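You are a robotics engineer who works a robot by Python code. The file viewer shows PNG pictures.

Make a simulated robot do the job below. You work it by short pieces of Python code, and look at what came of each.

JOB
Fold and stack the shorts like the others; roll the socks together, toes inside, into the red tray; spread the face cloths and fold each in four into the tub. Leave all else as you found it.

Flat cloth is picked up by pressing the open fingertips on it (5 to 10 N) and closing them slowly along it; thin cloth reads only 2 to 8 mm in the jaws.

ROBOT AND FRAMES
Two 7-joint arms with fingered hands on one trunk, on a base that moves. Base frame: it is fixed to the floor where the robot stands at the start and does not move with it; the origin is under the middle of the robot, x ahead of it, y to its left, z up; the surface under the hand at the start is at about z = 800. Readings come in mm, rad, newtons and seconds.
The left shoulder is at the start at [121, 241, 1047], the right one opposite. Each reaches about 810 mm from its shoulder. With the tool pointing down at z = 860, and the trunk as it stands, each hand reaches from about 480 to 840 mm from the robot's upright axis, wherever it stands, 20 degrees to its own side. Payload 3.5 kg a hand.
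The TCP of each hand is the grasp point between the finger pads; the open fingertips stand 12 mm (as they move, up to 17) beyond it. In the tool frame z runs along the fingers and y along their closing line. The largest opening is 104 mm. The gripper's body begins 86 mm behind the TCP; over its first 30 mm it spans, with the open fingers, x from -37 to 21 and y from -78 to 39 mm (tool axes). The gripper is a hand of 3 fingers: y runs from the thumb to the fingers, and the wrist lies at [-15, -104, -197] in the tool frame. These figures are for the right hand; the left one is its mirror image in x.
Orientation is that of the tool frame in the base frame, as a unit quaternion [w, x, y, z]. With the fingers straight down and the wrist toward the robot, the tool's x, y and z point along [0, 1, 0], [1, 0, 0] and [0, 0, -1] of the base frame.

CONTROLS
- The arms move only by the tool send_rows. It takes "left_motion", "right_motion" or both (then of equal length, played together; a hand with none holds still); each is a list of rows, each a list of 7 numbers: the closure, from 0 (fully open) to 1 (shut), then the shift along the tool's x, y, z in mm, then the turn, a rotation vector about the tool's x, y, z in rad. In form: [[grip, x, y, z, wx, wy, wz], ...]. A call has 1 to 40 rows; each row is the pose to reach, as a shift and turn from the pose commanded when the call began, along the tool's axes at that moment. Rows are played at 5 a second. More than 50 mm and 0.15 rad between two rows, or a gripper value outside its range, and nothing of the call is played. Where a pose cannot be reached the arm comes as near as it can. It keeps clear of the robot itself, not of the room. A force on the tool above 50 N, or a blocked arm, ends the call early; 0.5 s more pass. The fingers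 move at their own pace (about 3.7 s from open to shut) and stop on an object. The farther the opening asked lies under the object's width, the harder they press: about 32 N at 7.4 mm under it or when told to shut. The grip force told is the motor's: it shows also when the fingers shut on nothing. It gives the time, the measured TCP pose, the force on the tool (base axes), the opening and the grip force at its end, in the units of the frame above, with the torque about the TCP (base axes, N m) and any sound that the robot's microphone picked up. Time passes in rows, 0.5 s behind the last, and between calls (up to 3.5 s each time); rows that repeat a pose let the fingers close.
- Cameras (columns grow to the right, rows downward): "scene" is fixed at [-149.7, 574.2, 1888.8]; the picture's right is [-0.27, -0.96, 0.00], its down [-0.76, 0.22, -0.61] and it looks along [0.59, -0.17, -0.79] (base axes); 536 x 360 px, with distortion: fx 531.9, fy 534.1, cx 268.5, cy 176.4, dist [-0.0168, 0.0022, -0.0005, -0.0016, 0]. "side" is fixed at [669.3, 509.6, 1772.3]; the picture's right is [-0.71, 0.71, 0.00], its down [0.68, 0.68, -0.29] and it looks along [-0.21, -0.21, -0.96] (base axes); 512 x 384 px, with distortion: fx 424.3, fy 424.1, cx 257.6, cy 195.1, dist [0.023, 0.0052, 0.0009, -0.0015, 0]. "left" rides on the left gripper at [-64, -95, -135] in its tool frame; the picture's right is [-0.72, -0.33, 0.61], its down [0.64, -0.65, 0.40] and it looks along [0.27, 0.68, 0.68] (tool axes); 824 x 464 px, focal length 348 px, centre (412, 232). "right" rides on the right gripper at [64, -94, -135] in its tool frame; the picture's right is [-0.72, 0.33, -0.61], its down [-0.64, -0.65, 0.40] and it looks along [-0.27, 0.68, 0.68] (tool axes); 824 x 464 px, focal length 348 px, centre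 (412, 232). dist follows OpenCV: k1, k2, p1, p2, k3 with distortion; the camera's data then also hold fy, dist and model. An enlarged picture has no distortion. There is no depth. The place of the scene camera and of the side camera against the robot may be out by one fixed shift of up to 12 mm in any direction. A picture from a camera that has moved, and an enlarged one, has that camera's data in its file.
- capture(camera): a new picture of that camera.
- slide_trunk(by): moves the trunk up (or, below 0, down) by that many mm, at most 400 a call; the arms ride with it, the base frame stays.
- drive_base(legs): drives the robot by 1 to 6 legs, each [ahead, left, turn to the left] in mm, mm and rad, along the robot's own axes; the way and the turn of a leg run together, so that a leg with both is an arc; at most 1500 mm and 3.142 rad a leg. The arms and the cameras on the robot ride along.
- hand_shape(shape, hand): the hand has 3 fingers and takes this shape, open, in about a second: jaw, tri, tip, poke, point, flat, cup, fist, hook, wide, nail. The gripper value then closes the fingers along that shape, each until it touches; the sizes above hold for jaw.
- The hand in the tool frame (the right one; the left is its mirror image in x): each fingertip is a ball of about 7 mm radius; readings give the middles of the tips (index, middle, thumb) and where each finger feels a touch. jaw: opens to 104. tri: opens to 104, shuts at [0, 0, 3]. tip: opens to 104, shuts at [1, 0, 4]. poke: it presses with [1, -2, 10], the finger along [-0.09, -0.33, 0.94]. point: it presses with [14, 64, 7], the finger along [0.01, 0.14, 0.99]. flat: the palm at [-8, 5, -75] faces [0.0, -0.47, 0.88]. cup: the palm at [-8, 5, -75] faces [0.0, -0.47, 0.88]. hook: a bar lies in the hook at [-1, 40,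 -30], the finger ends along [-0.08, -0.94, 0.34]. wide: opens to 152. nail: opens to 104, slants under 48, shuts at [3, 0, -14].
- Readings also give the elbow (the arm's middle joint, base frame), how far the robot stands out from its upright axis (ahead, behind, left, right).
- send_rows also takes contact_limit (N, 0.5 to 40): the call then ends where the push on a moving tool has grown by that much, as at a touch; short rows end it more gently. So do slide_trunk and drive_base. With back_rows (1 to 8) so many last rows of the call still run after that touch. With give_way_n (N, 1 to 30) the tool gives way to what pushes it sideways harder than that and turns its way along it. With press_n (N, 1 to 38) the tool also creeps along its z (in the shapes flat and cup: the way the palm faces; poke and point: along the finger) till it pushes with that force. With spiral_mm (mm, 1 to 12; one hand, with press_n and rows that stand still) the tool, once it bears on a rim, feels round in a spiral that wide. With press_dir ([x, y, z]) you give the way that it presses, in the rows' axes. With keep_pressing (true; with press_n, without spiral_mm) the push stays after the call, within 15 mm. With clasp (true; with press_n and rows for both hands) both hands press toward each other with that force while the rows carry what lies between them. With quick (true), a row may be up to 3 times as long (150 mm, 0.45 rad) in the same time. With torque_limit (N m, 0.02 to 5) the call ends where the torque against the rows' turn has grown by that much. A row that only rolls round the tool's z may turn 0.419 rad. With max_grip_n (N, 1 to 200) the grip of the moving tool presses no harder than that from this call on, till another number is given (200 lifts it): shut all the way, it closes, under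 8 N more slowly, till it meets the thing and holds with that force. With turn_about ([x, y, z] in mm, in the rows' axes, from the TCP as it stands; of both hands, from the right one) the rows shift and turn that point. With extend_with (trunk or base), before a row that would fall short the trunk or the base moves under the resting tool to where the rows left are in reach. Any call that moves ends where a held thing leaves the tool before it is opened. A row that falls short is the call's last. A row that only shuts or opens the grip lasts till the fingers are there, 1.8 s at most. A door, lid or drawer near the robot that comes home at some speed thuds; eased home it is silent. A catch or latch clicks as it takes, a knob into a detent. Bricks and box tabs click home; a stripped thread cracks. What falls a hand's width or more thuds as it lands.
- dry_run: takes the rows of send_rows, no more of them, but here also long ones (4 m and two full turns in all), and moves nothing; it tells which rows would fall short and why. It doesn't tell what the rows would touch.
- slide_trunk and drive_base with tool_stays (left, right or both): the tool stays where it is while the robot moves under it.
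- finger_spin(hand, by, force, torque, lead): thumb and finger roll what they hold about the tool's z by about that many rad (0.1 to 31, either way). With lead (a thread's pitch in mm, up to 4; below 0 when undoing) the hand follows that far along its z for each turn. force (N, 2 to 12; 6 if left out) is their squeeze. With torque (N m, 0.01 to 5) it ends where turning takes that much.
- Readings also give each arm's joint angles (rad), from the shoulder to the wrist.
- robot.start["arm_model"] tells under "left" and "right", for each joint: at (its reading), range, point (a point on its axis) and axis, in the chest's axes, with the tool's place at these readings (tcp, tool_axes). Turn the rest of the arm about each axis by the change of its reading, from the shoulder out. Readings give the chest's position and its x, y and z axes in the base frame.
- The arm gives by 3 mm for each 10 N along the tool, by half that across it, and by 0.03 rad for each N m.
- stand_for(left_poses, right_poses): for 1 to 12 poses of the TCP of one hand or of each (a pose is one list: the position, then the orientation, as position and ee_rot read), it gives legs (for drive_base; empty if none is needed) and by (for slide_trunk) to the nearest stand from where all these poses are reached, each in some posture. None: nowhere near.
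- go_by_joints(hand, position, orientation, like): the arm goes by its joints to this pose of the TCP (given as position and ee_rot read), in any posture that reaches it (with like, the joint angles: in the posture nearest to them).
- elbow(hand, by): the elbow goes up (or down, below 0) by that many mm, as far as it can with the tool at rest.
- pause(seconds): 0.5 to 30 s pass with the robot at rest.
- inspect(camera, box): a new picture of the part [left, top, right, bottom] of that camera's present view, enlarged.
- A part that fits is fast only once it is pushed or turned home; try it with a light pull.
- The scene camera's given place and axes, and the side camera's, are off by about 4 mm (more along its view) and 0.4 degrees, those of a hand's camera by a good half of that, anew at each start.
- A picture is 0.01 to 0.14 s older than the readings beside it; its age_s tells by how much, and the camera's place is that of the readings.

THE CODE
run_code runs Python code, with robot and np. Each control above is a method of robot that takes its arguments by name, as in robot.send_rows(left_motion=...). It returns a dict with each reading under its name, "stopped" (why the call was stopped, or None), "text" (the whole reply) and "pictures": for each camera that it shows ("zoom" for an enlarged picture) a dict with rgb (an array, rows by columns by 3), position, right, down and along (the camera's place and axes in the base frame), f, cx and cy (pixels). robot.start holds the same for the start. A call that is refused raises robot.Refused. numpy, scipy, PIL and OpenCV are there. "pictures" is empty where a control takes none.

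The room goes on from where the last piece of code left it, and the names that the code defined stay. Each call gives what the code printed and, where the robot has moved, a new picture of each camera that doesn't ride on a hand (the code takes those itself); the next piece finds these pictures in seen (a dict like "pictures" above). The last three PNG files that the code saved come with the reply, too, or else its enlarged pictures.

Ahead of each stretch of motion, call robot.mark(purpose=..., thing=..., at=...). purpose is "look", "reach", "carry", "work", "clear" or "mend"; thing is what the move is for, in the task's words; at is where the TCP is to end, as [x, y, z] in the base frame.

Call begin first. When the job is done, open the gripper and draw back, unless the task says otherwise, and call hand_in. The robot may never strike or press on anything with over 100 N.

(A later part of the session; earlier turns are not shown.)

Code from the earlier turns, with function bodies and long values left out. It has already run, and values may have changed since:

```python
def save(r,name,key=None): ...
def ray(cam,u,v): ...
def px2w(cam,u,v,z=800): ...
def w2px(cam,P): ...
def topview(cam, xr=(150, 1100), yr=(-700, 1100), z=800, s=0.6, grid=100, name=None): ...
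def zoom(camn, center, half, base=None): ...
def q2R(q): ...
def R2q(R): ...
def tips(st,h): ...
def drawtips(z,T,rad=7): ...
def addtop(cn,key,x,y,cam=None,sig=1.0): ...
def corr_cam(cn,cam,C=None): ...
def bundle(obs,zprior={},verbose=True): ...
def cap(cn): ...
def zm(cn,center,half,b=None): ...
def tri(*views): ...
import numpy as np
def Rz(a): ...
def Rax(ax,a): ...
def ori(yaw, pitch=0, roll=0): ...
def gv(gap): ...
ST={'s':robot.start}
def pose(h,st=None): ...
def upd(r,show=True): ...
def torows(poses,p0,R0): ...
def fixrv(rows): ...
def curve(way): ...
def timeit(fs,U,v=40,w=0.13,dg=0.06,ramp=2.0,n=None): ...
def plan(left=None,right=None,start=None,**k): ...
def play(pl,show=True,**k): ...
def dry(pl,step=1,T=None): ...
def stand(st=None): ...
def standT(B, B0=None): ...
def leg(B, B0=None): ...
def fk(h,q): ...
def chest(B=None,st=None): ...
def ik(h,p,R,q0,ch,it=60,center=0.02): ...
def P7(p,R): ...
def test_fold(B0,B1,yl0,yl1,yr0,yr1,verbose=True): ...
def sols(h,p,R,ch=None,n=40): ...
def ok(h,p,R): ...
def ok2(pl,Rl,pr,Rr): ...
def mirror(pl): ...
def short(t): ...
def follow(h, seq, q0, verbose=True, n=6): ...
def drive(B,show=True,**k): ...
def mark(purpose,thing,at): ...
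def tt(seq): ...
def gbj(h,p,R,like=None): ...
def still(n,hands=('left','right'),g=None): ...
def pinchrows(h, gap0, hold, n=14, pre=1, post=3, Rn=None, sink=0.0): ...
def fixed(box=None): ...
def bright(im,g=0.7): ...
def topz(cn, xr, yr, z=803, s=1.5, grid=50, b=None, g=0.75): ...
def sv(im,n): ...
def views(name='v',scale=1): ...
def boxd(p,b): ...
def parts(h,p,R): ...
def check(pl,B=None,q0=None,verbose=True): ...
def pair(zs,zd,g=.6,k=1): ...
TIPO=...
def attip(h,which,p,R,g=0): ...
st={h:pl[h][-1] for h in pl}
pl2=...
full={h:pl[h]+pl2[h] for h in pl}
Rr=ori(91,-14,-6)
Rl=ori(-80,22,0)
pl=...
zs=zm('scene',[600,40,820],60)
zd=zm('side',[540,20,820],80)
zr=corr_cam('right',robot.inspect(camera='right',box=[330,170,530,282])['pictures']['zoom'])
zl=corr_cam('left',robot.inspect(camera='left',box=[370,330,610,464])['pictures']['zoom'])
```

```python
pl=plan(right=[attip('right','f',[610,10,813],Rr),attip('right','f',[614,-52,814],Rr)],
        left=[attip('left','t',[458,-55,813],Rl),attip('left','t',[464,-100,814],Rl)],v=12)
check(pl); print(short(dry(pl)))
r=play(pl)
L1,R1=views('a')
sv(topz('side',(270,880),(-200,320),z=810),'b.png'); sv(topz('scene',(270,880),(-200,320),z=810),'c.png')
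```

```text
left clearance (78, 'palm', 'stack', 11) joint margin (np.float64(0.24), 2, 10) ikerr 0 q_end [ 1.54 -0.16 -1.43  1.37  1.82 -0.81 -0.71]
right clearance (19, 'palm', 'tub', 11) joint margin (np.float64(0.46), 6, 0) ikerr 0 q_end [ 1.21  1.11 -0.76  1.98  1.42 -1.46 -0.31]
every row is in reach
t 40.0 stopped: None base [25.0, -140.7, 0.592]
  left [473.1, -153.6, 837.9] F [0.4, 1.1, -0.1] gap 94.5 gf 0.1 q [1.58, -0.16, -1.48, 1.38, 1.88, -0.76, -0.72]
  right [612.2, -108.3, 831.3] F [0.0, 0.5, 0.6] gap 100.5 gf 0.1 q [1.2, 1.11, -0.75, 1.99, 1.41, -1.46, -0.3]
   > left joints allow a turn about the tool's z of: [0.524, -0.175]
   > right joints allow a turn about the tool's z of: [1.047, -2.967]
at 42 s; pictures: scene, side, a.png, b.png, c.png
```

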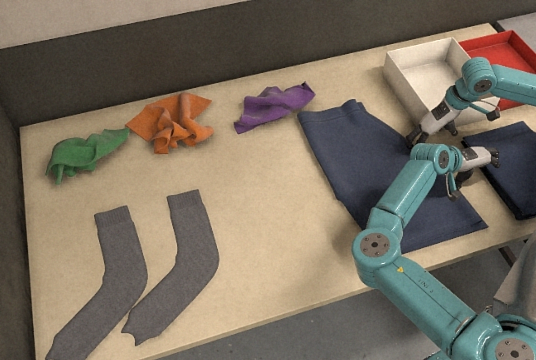

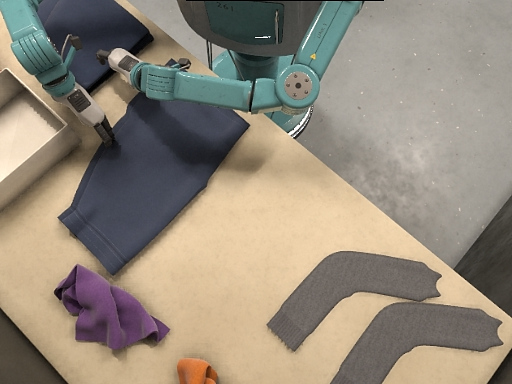

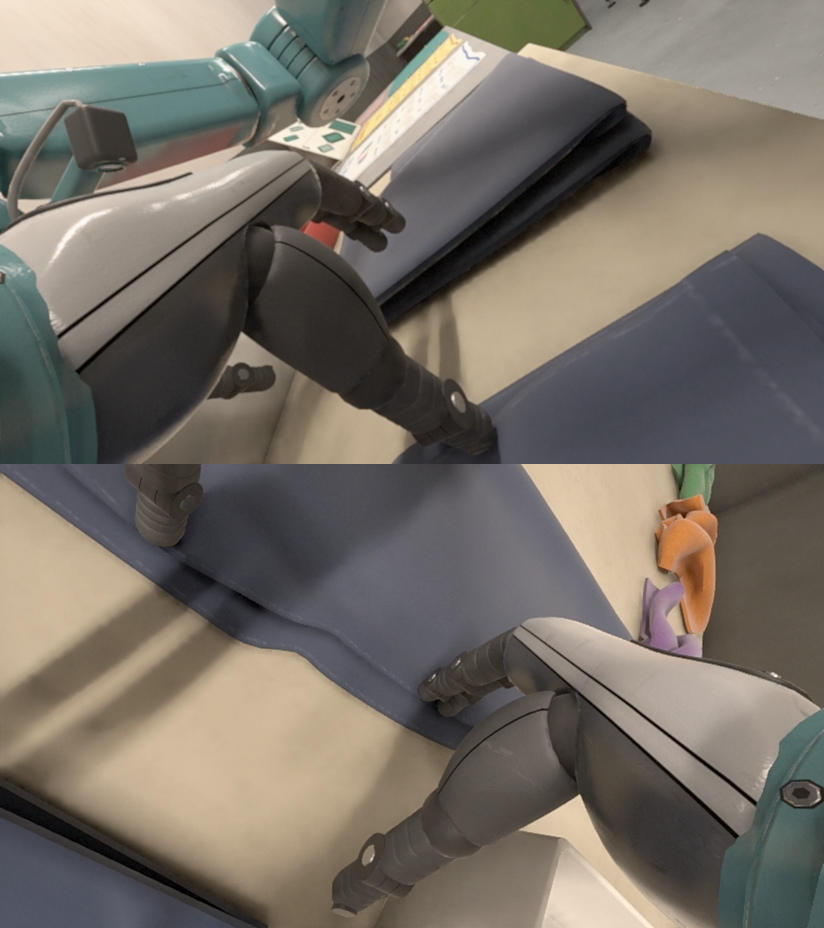

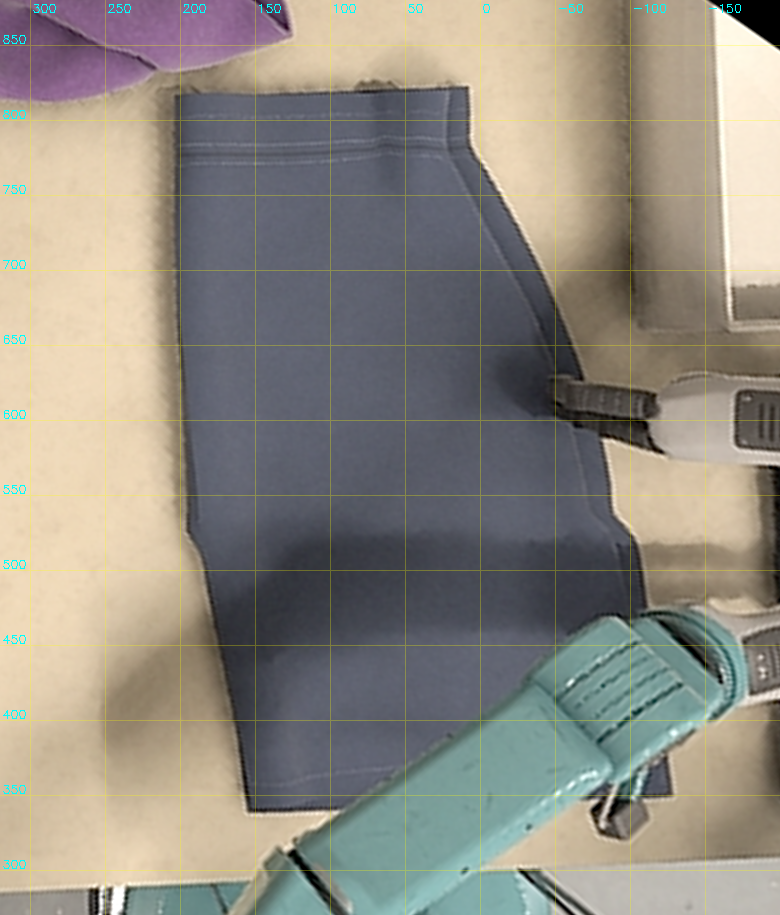

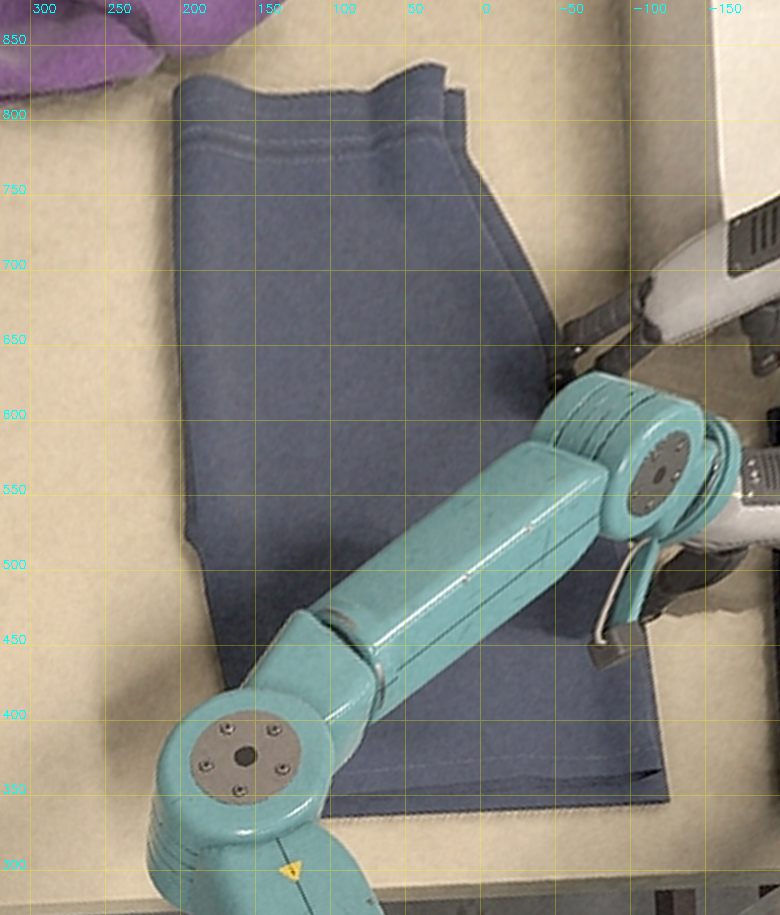

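```python
print(ST['s']['left_fingertips'])
R2=ori(2)
GL=np.array([542,166,816.]);GRr=np.array([549,-52,816.])
pl=plan(left=[([478,-140,885],ori(-72,18),0),([520,60,905],ori(-30,5),gv(85)),(GL+[0,0,50],R2,gv(80))],
        right=[([606,-104,880],ori(85,-10,-5),0),([575,-85,900],ori(40,-3),gv(85)),(GRr+[0,0,50],R2,gv(80))],v=45)
print(len(pl['left'])); qq=check(pl); print(short(dry(pl)))
B2=np.array([-195,55,2.]);B3=B2+[14,-400,0]
st={h:pl[h][-1] for h in pl}
p2=plan(start=st,left=[(GL,R2),(GL+[0,0,280],ori(2,25))],right=[(GRr,R2),(GRr+[0,0,280],ori(2,25))])
p2={h:[st[h]]*4+p2[h] for h in p2}
qq=check(p2,B2,qq)
p3={'left':[(np.array([630,-232,1085.]),ori(2,25),1)]*3,'right':[(np.array([637,-450,1085.]),ori(2,25),1)]*3}
p4=plan(start={h:p3[h][0] for h in p3},left=[([372,-243,868],ori(2,45))],right=[([379,-461,868],ori(2,45))])
check({h:p3[h]+p4[h] for h in p3},B3,qq)
```

```text
[[-6.0, 59.0, 1.8], [11.0, 58.5, 3.9], [-0.2, -58.9, 0.8]]
15
left clearance (84, 'palm', 'stack', 0) joint margin (np.float64(0.25), 2, 0) ikerr 0 q_end [ 2.13  0.24 -1.87  1.58  1.32 -0.9   0.95]
right clearance (27, 'palm', 'tub', 0) joint margin (np.float64(0.03), 6, 11) ikerr 0 q_end [ 1.72  0.85 -1.35  2.36  0.97 -1.98  1.88]
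every row is in reach
left clearance (85, 'palm', 'table', 5) joint margin (np.float64(0.53), 1, 14) ikerr 0 q_end [ 2.44  0.3  -1.89  1.28  1.18 -1.02  1.17]
right clearance (85, 'palm', 'table', 5) joint margin (np.float64(0.71), 6, 13) ikerr 0 q_end [ 2.08  0.44 -1.29  1.36  0.84 -1.3   0.91]
left clearance (49, 'palm', 'stack', 13) joint margin (np.float64(0.18), 6, 13) ikerr 0 q_end [ 2.1   0.31 -2.27  2.31  0.11 -1.83  2.26]
right clearance (45, 'palm', 'stack', 13) joint margin (np.float64(0.11), 4, 13) ikerr 0 q_end [ 1.5   0.77 -1.69  2.4  -0.3  -1.65  1.63]
at 45 s; pictures: scene, side
```

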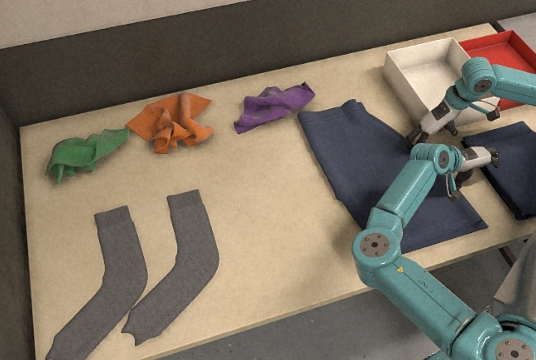

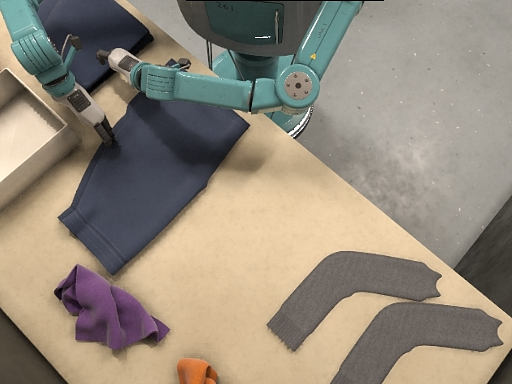

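```python
mark('reach','shorts (cross-fold line)',GL)
r=play(pl)
r=drive(B2,tool_stays='both')
L1,R1=views('a')
sv(topz('side',(270,880),(-200,320),z=810),'b.png'); sv(topz('scene',(270,880),(-200,320),z=810),'c.png')
```

```text
t 48.5 stopped: None base [25.0, -140.6, 0.592]
  left [542.9, 166.1, 865.3] F [-0.4, -0.3, 0.2] gap 85.8 gf 0.1 q [2.12, 0.23, -1.87, 1.56, 1.33, -0.9, 0.93]
  right [549.1, -52.1, 865.8] F [0.1, -0.5, 0.4] gap 78.9 gf 0.1 q [1.66, 0.85, -1.28, 2.36, 0.94, -2.01, 1.85]
   > left joints allow a turn about the tool's z of: [1.396, -1.745]
   > right joints allow a turn about the tool's z of: [1.571, -4.712]
t 55.2 stopped: None base [-194.9, 57.8, 0.023]
  left [544.8, 164.6, 865.7] F [0.3, 0.0, -0.3] gap 82.3 gf 0.0 q [2.04, 0.2, -1.88, 1.0, 1.36, -1.0, 0.94]
  right [549.3, -54.1, 866.2] F [-0.2, 0.1, 0.0] gap 78.9 gf 0.0 q [1.76, 0.33, -1.31, 1.1, 0.94, -1.26, 0.78]
at 55 s; pictures: scene, side, a.png, b.png, c.png
```

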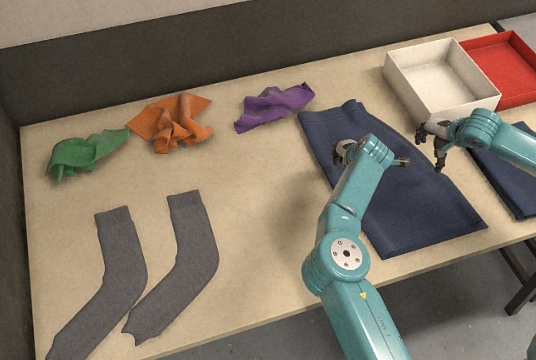

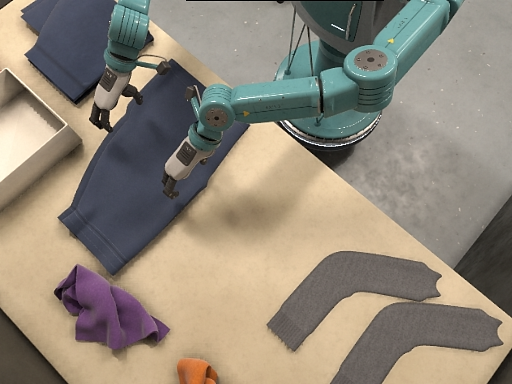

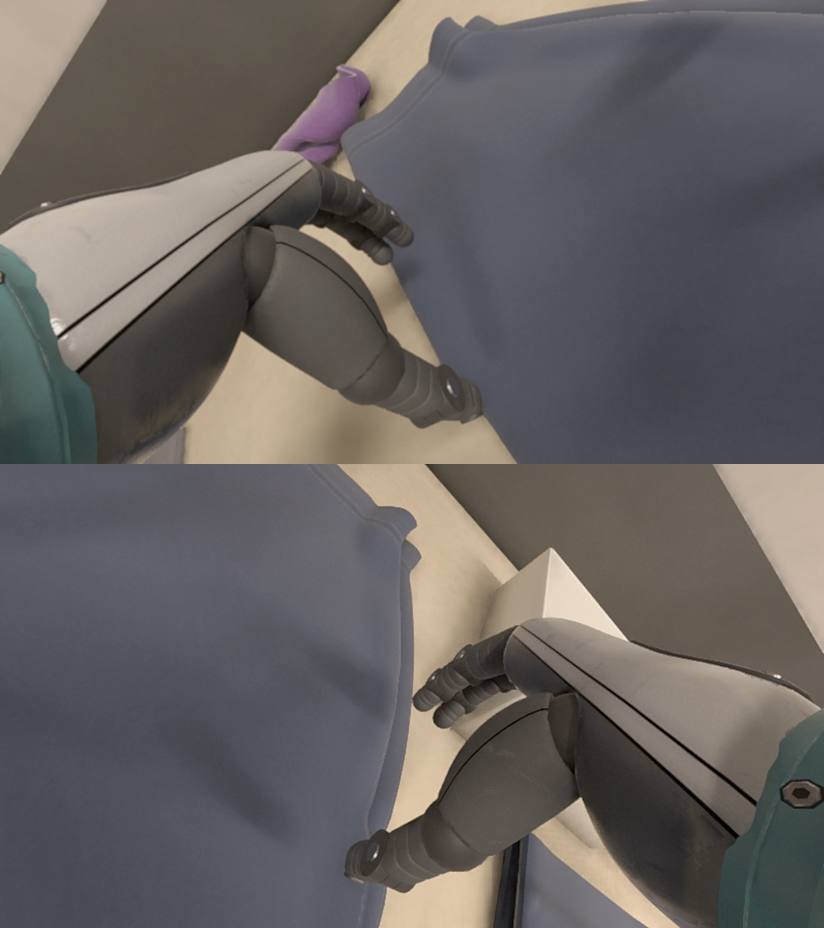

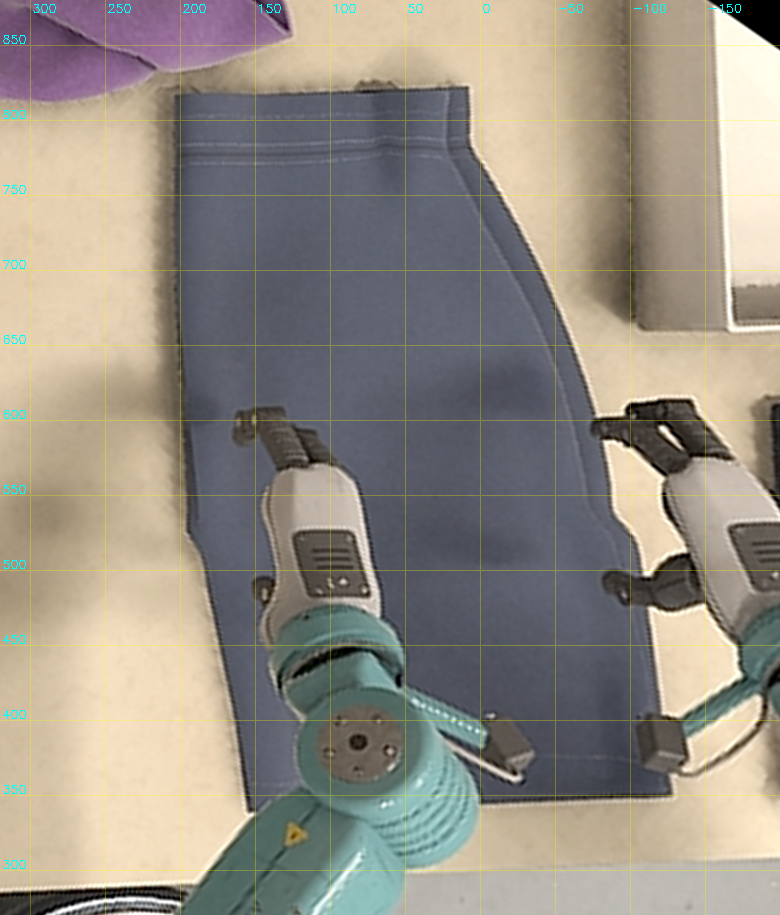

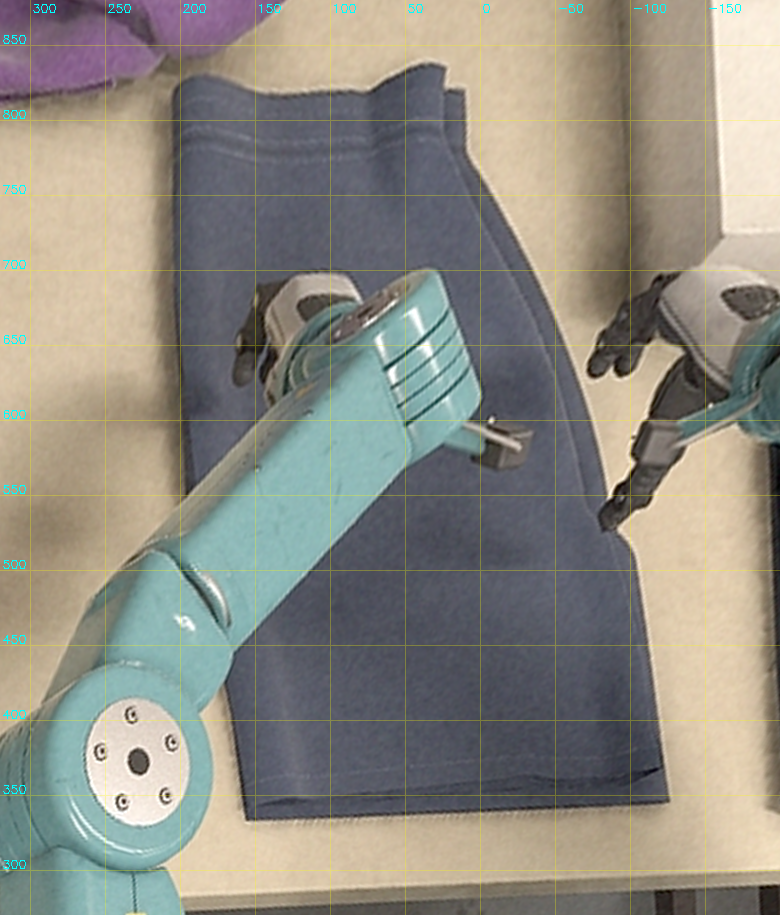

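```python
GL=np.array([543,162,816.]);GRr=np.array([550,-43,816.])
R2=ori(2,0.7)
r=play(plan(left=[(GL+[0,0,8],R2,gv(80))],right=[(GRr+[0,0,8],R2,gv(80))],v=20),show=False)
r=play({h:pinchrows(h,80,0,n=17,pre=6,post=3) for h in('left','right')},press_n=8)
print(tips(r,'left').round(1),tips(r,'right').round(1))
L1,R1=views('a')
sv(topz('side',(270,880),(-200,320),z=810),'b.png'); sv(topz('scene',(270,880),(-200,320),z=810),'c.png')
```

```text
t 70.8 stopped: None base [-195.0, 57.9, 0.023]
  left [543.6, 161.9, 814.3] F [0.1, -0.8, 9.2] gap 8.7 gf 32.2 q [1.94, 0.19, -1.91, 1.02, 1.24, -0.93, 1.04]
  right [550.3, -41.7, 813.7] F [0.5, 0.8, 8.1] gap 9.9 gf 32.3 q [1.66, 0.31, -1.32, 1.09, 0.84, -1.16, 0.82]
   > left joints allow a turn about the tool's z of: [0.873, -0.698]
   > right joints allow a turn about the tool's z of: [0.873, -1.047]
[[555.7 156.5 812.2]
 [553.2 173.3 811.6]
 [537.1 158.2 813.1]] [[561.3 -37.  810.1]
 [563.2 -52.1 810.7]
 [542.1 -41.2 813.1]]
at 71 s; pictures: scene, side, a.png, b.png, c.png
```

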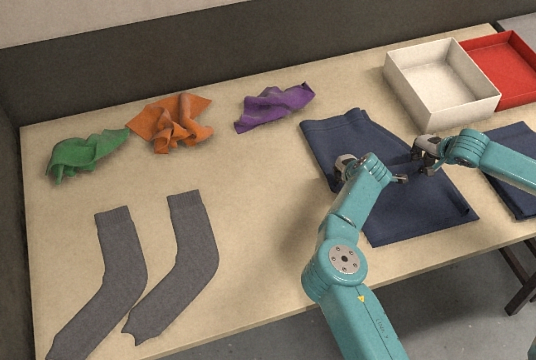

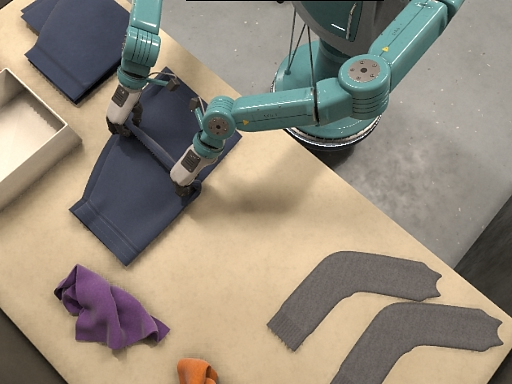

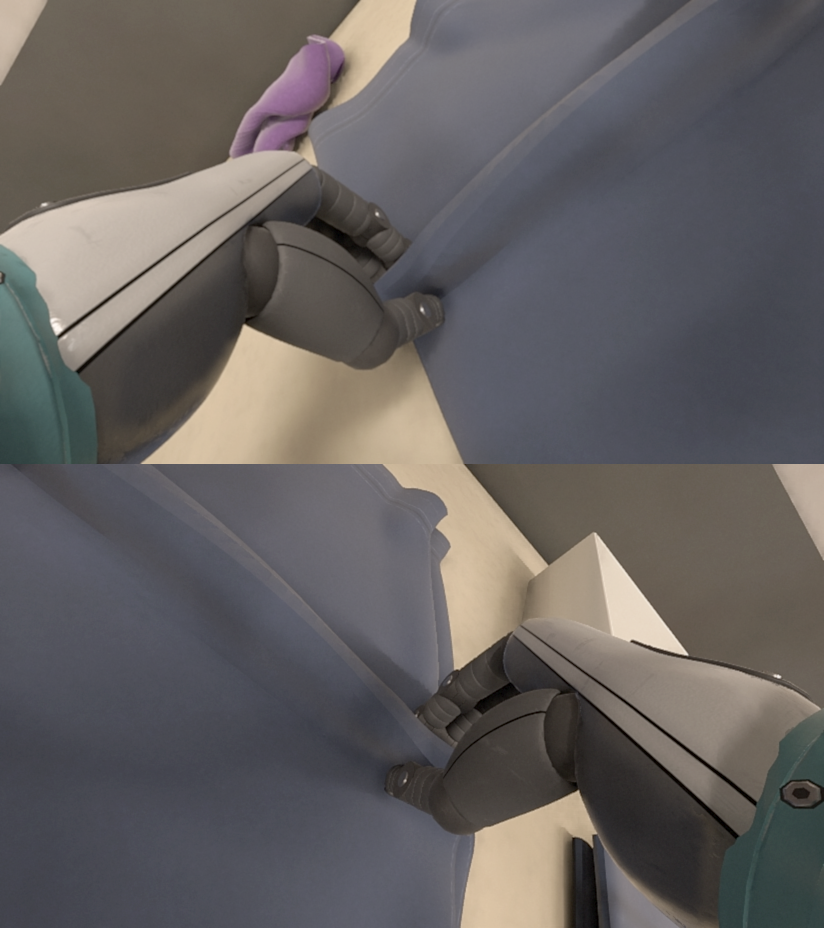

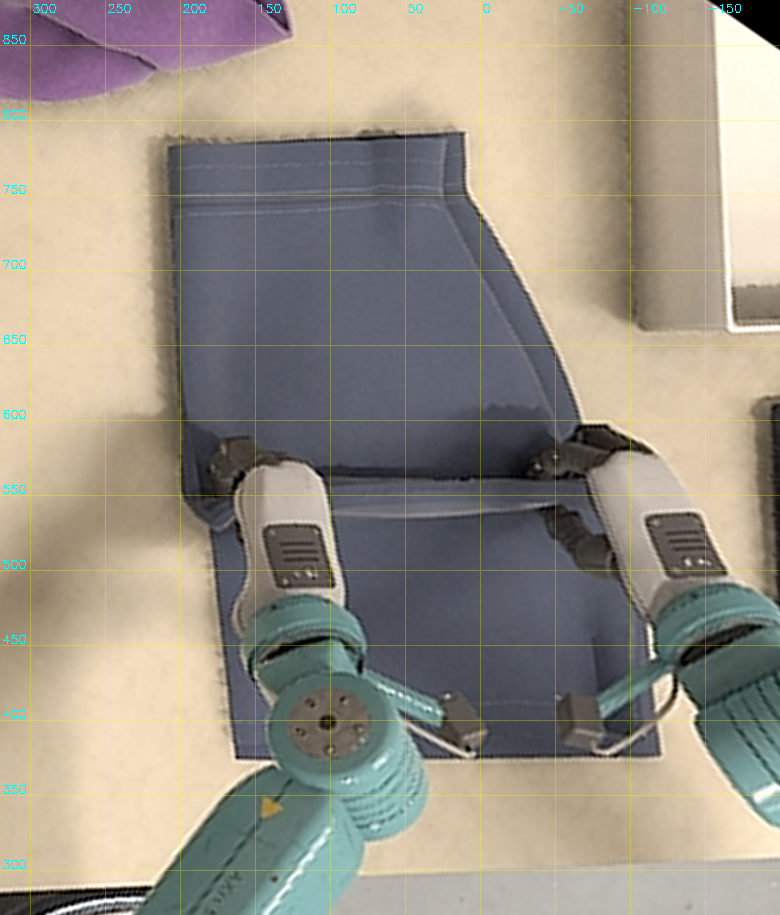

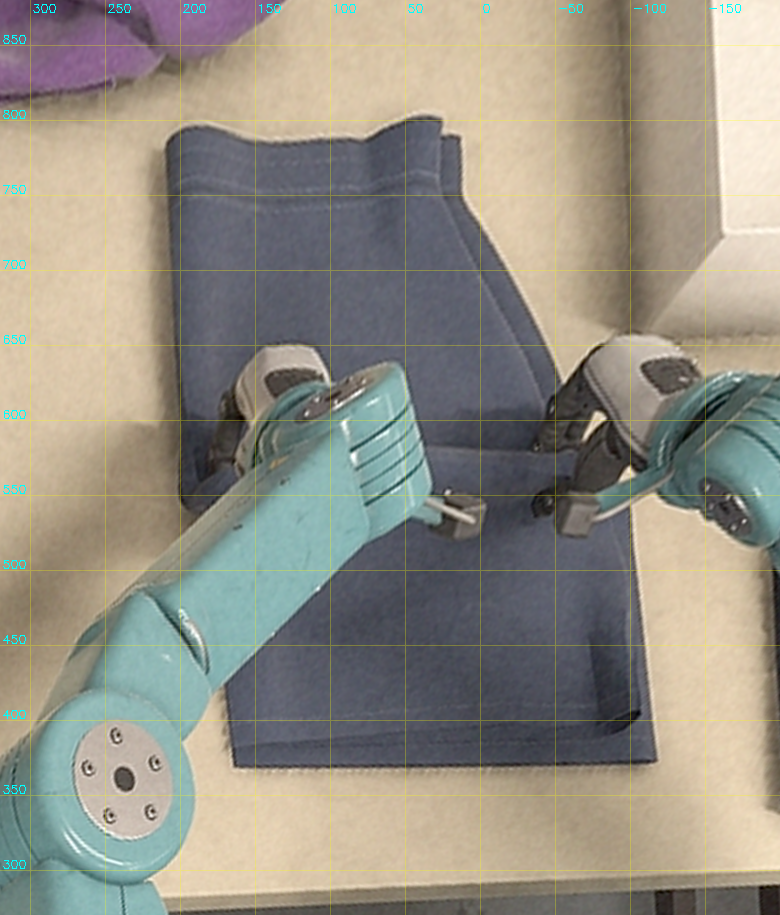

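```python
mark('carry','shorts (onto the stack)',[372,-240,868])
pl=plan(left=[([544,163,900],ori(2,3),1),([560,164,1112],ori(2,20),1)],right=[([551,-43,900],ori(2,3),1),([567,-44,1112],ori(2,20),1)],v=28)
print(short(dry(pl)))
r=play(pl)
L1,R1=views('a')
zs=zm('scene',[560,60,980],100); zd=zm('side',[560,60,980],130); sv(pair(zs,zd,k=1.4),'b.png')
```

```text
every row is in reach
t 73.8 stopped: None base [-195.0, 57.9, 0.023]
  left [561.0, 163.4, 1105.6] F [-0.9, -1.8, -2.3] gap 4.6 gf 31.8 q [2.35, 0.2, -1.74, 1.0, 1.27, -1.11, 0.91]
  right [569.3, -44.3, 1106.5] F [0.2, 2.5, -2.1] gap 6.2 gf 32.1 q [2.07, 0.27, -1.16, 1.05, 0.87, -1.33, 0.7]
   > left joints allow a turn about the tool's z of: [0.873, -0.698]
   > right joints allow a turn about the tool's z of: [0.873, -0.873]
at 76 s; pictures: scene, side, a.png, b.png
```

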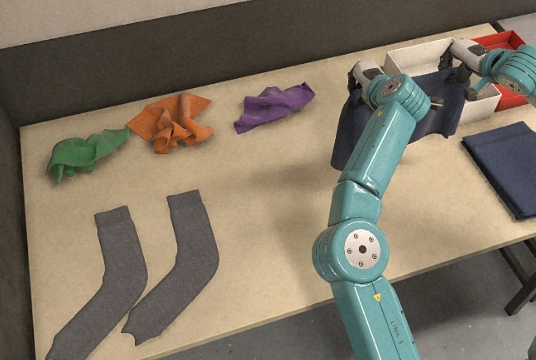

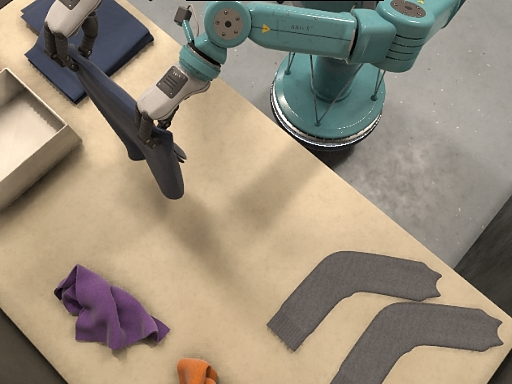

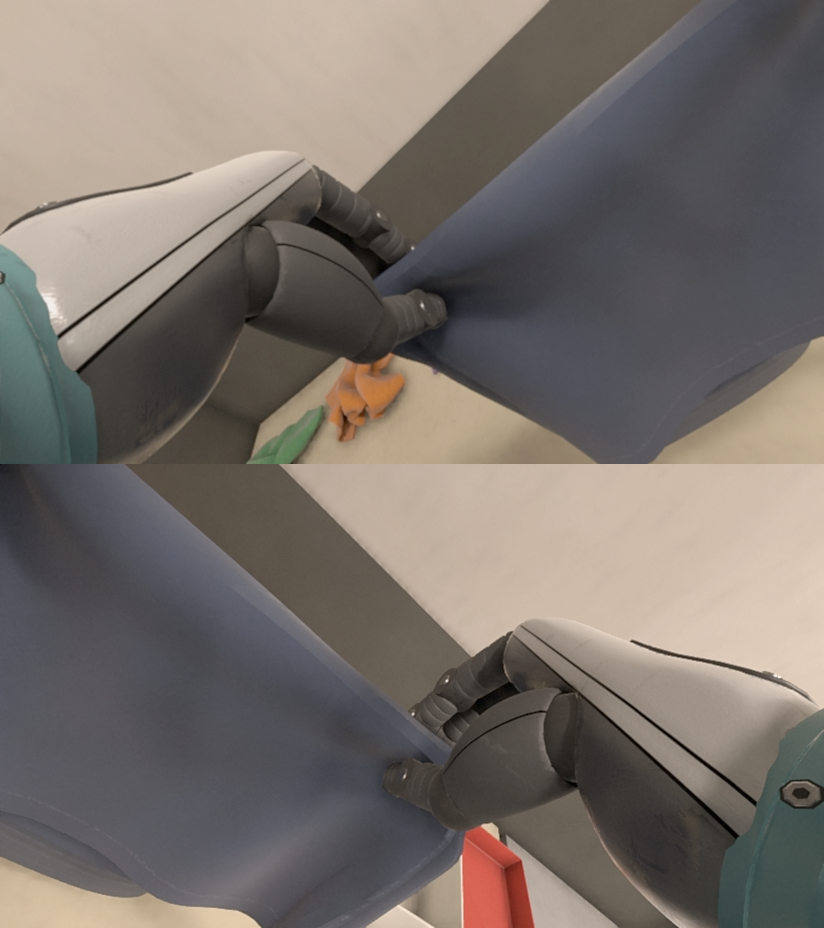

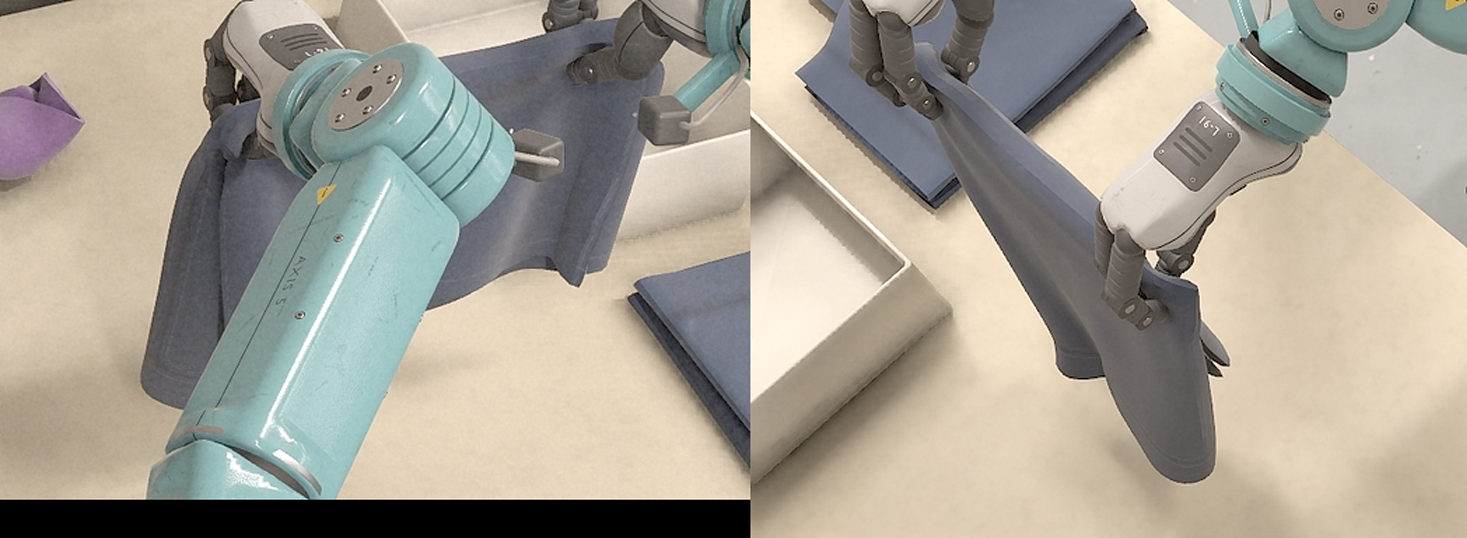

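```python
print('waist corner at fold',tri((zs,160/1.4,398/1.4),(zd,(1190-750.4)/1.4,480/1.4)))
B=stand(); r=drive([B[0]+12,B[1]-400,B[2]])
L1,R1=views('a')
zs=zm('scene',[560,-300,930],100); zd=zm('side',[560,-300,900],110); sv(pair(zs,zd,k=1.4),'b.png')
```

```text
waist corner at fold (array([615.1, 162.9, 803.2]), [0.7, 0.7])
t 80.1 stopped: None base [-179.6, -348.2, 0.031]
  left [576.0, -239.9, 1105.5] F [-0.4, -1.1, -2.2] gap 4.6 gf 32.4 q [2.35, 0.2, -1.74, 1.0, 1.27, -1.1, 0.91]
  right [584.7, -447.2, 1106.0] F [0.2, 1.9, -2.0] gap 6.2 gf 32.0 q [2.07, 0.28, -1.16, 1.06, 0.86, -1.33, 0.71]
at 81 s; pictures: scene, side, a.png, b.png
```

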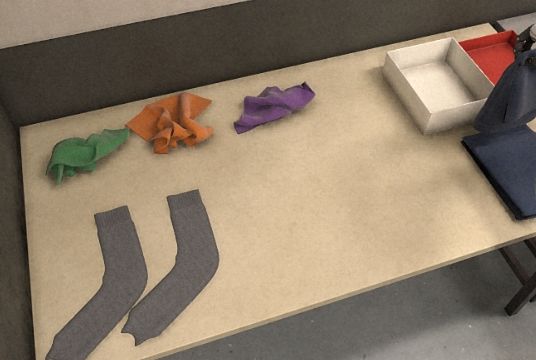

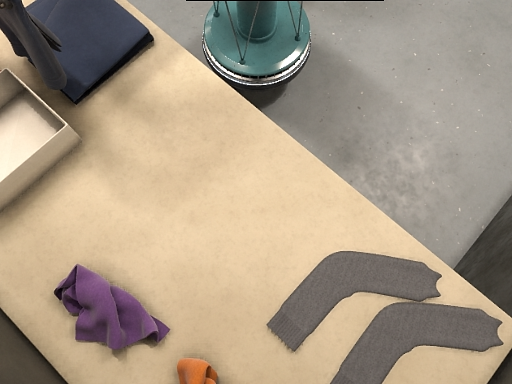

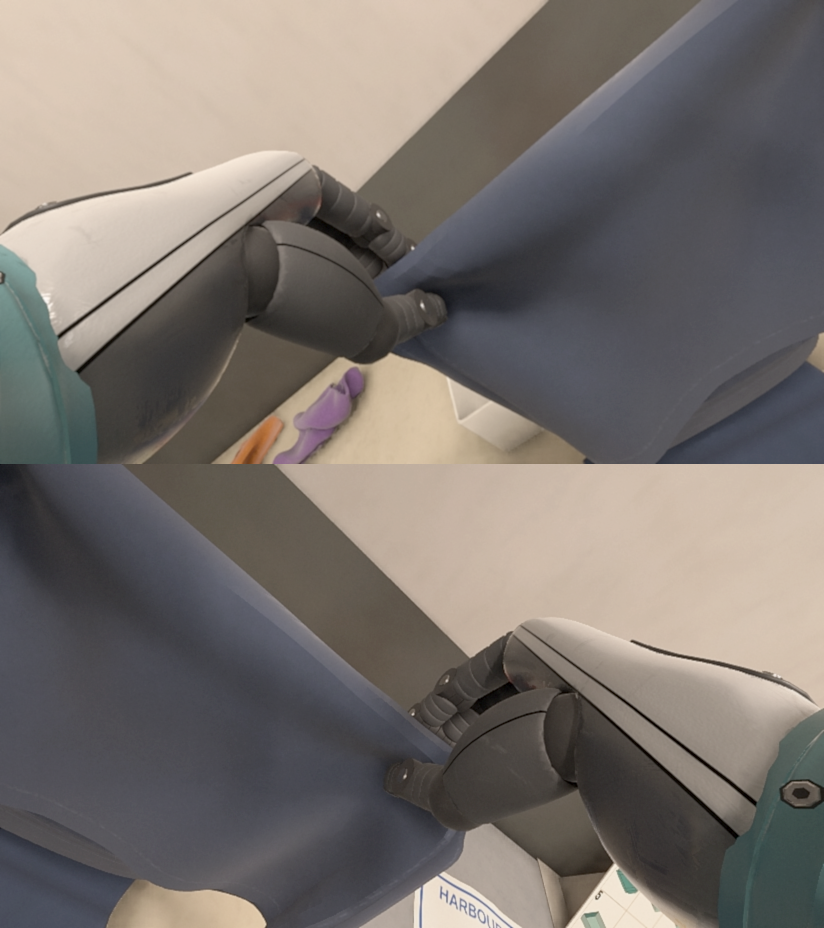

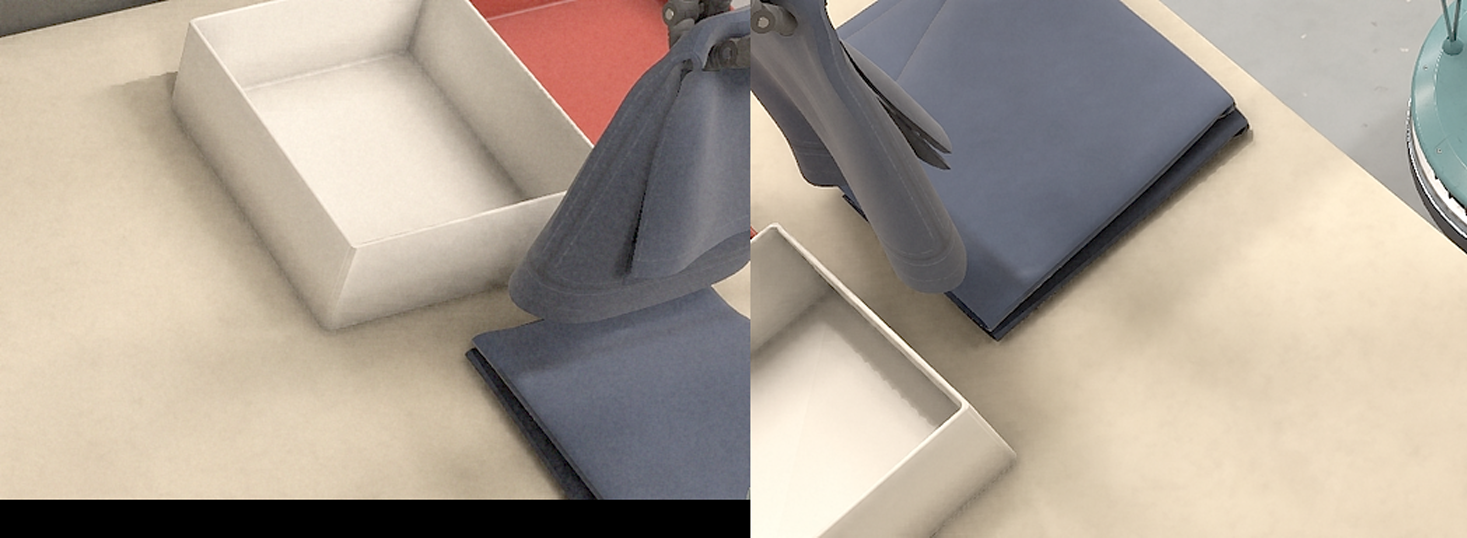

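```python
k=1.4;o=750.4
print('waist fold end',tri((zs,512/k,298/k),(zd,(952-o)/k,287/k)))
print('waist fold end2',tri((zs,520/k,308/k),(zd,(962-o)/k,275/k)))
print('hem inner',tri((zs,632/k,277/k),(zd,(950-o)/k,168/k)))
print('stack FL top',tri((zs,472/k,340/k),(zd,(985-o)/k,324/k)))
Sd2=cap('side');Sc2=cap('scene'); EMPTY={'side':Sd2,'scene':Sc2}
za=zm('scene',[380,-230,840],45);zb=zm('side',[380,-230,840],45); sv(pair(za,zb,k=1.4),'a.png')
sv(topz('side',(280,700),(-560,-130),z=835,s=2),'b.png')
```

```text
waist fold end (array([ 608.6, -215.9,  859.1]), [1.0, 1.0])
waist fold end2 (array([ 597.3, -215.9,  861.3]), [1.9, 1.9])
hem inner (array([ 554.4, -249.1,  922.7]), [3.1, 3.1])
stack FL top (array([ 608.2, -198.5,  822.2]), [3.3, 3.3])
at 81 s; pictures: a.png, b.png
```

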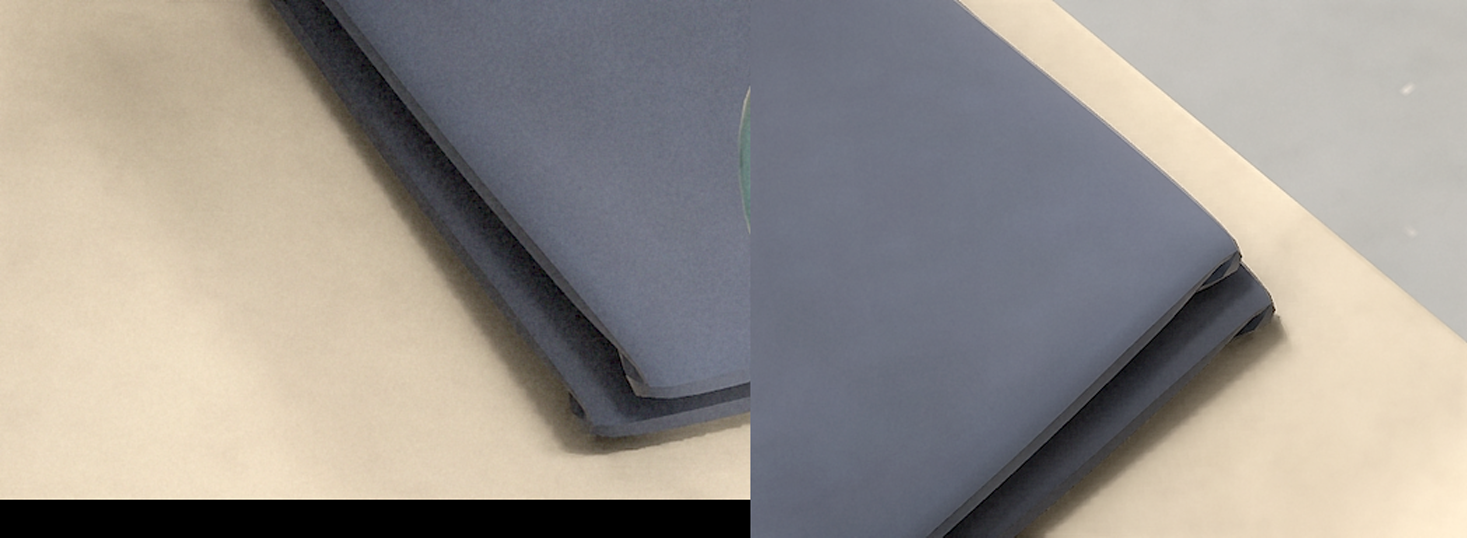

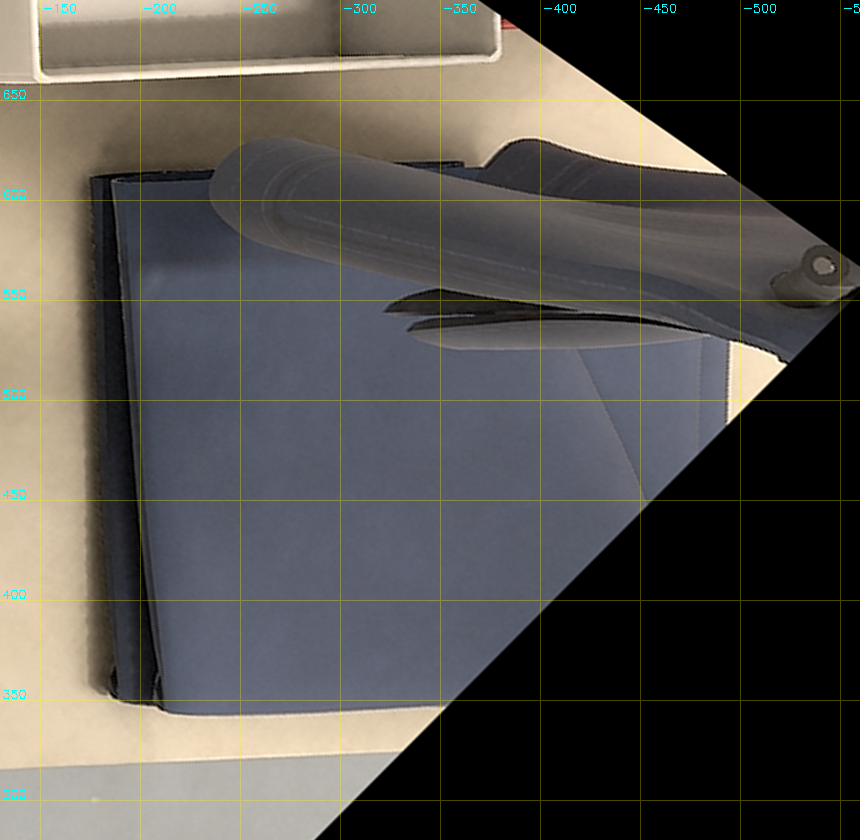

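```python
print('stack NL top',tri((za,640/k,386/k),(zb,(1236-o)/k,248/k)))
def two(pts,dy=-206,dx=6):
    return dict(left=[([x,y,z],ori(2,pt),1) for x,y,z,pt in pts],right=[([x+dx,y+dy,z],ori(2,pt),1) for x,y,z,pt in pts])
pts=[(600,-235,1098,20),(602,-234,1076,20),(574,-234,1056,22),(528,-235,1024,26)]
pts2=[(480,-235,982,32),(432,-236,936,39),(394,-236,898,45),(374,-236,876,48)]
pl=plan(**two(pts),v=16)
full=plan(**two(pts+pts2),v=20); check(full); print(short(dry(full)))
r=play(pl)
L1,R1=views('a')
zs=zm('scene',[560,-300,880],70); zd=zm('side',[560,-300,880],80); sv(pair(zs,zd,k=1.4),'b.png')
```

```text
stack NL top (array([ 343.8, -213.1,  831.2]), [1.7, 1.7])
left clearance (52, 'palm', 'stack', 19) joint margin (np.float64(0.14), 6, 19) ikerr 0 q_end [ 2.    0.4  -2.21  2.33 -0.04 -1.87  2.14]
right clearance (49, 'palm', 'stack', 19) joint margin (np.float64(0.15), 4, 18) ikerr 0 q_end [ 1.42  0.68 -1.64  2.36 -0.39 -1.69  1.58]
every row is in reach
t 83.6 stopped: None base [-179.6, -348.6, 0.031]
  left [527.6, -235.0, 1023.9] F [-1.1, -0.5, -2.4] gap 4.6 gf 32.3 q [2.31, 0.42, -1.85, 1.6, 0.9, -1.12, 1.42]
  right [534.0, -441.1, 1023.7] F [0.7, 1.2, -2.2] gap 6.2 gf 32.1 q [1.86, 0.5, -1.23, 1.65, 0.63, -1.38, 1.07]
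   > left joints allow a turn about the tool's z of: [1.92, -1.571]
   > right joints allow a turn about the tool's z of: [1.745, -1.92]
at 85 s; pictures: scene, side, a.png, b.png
```

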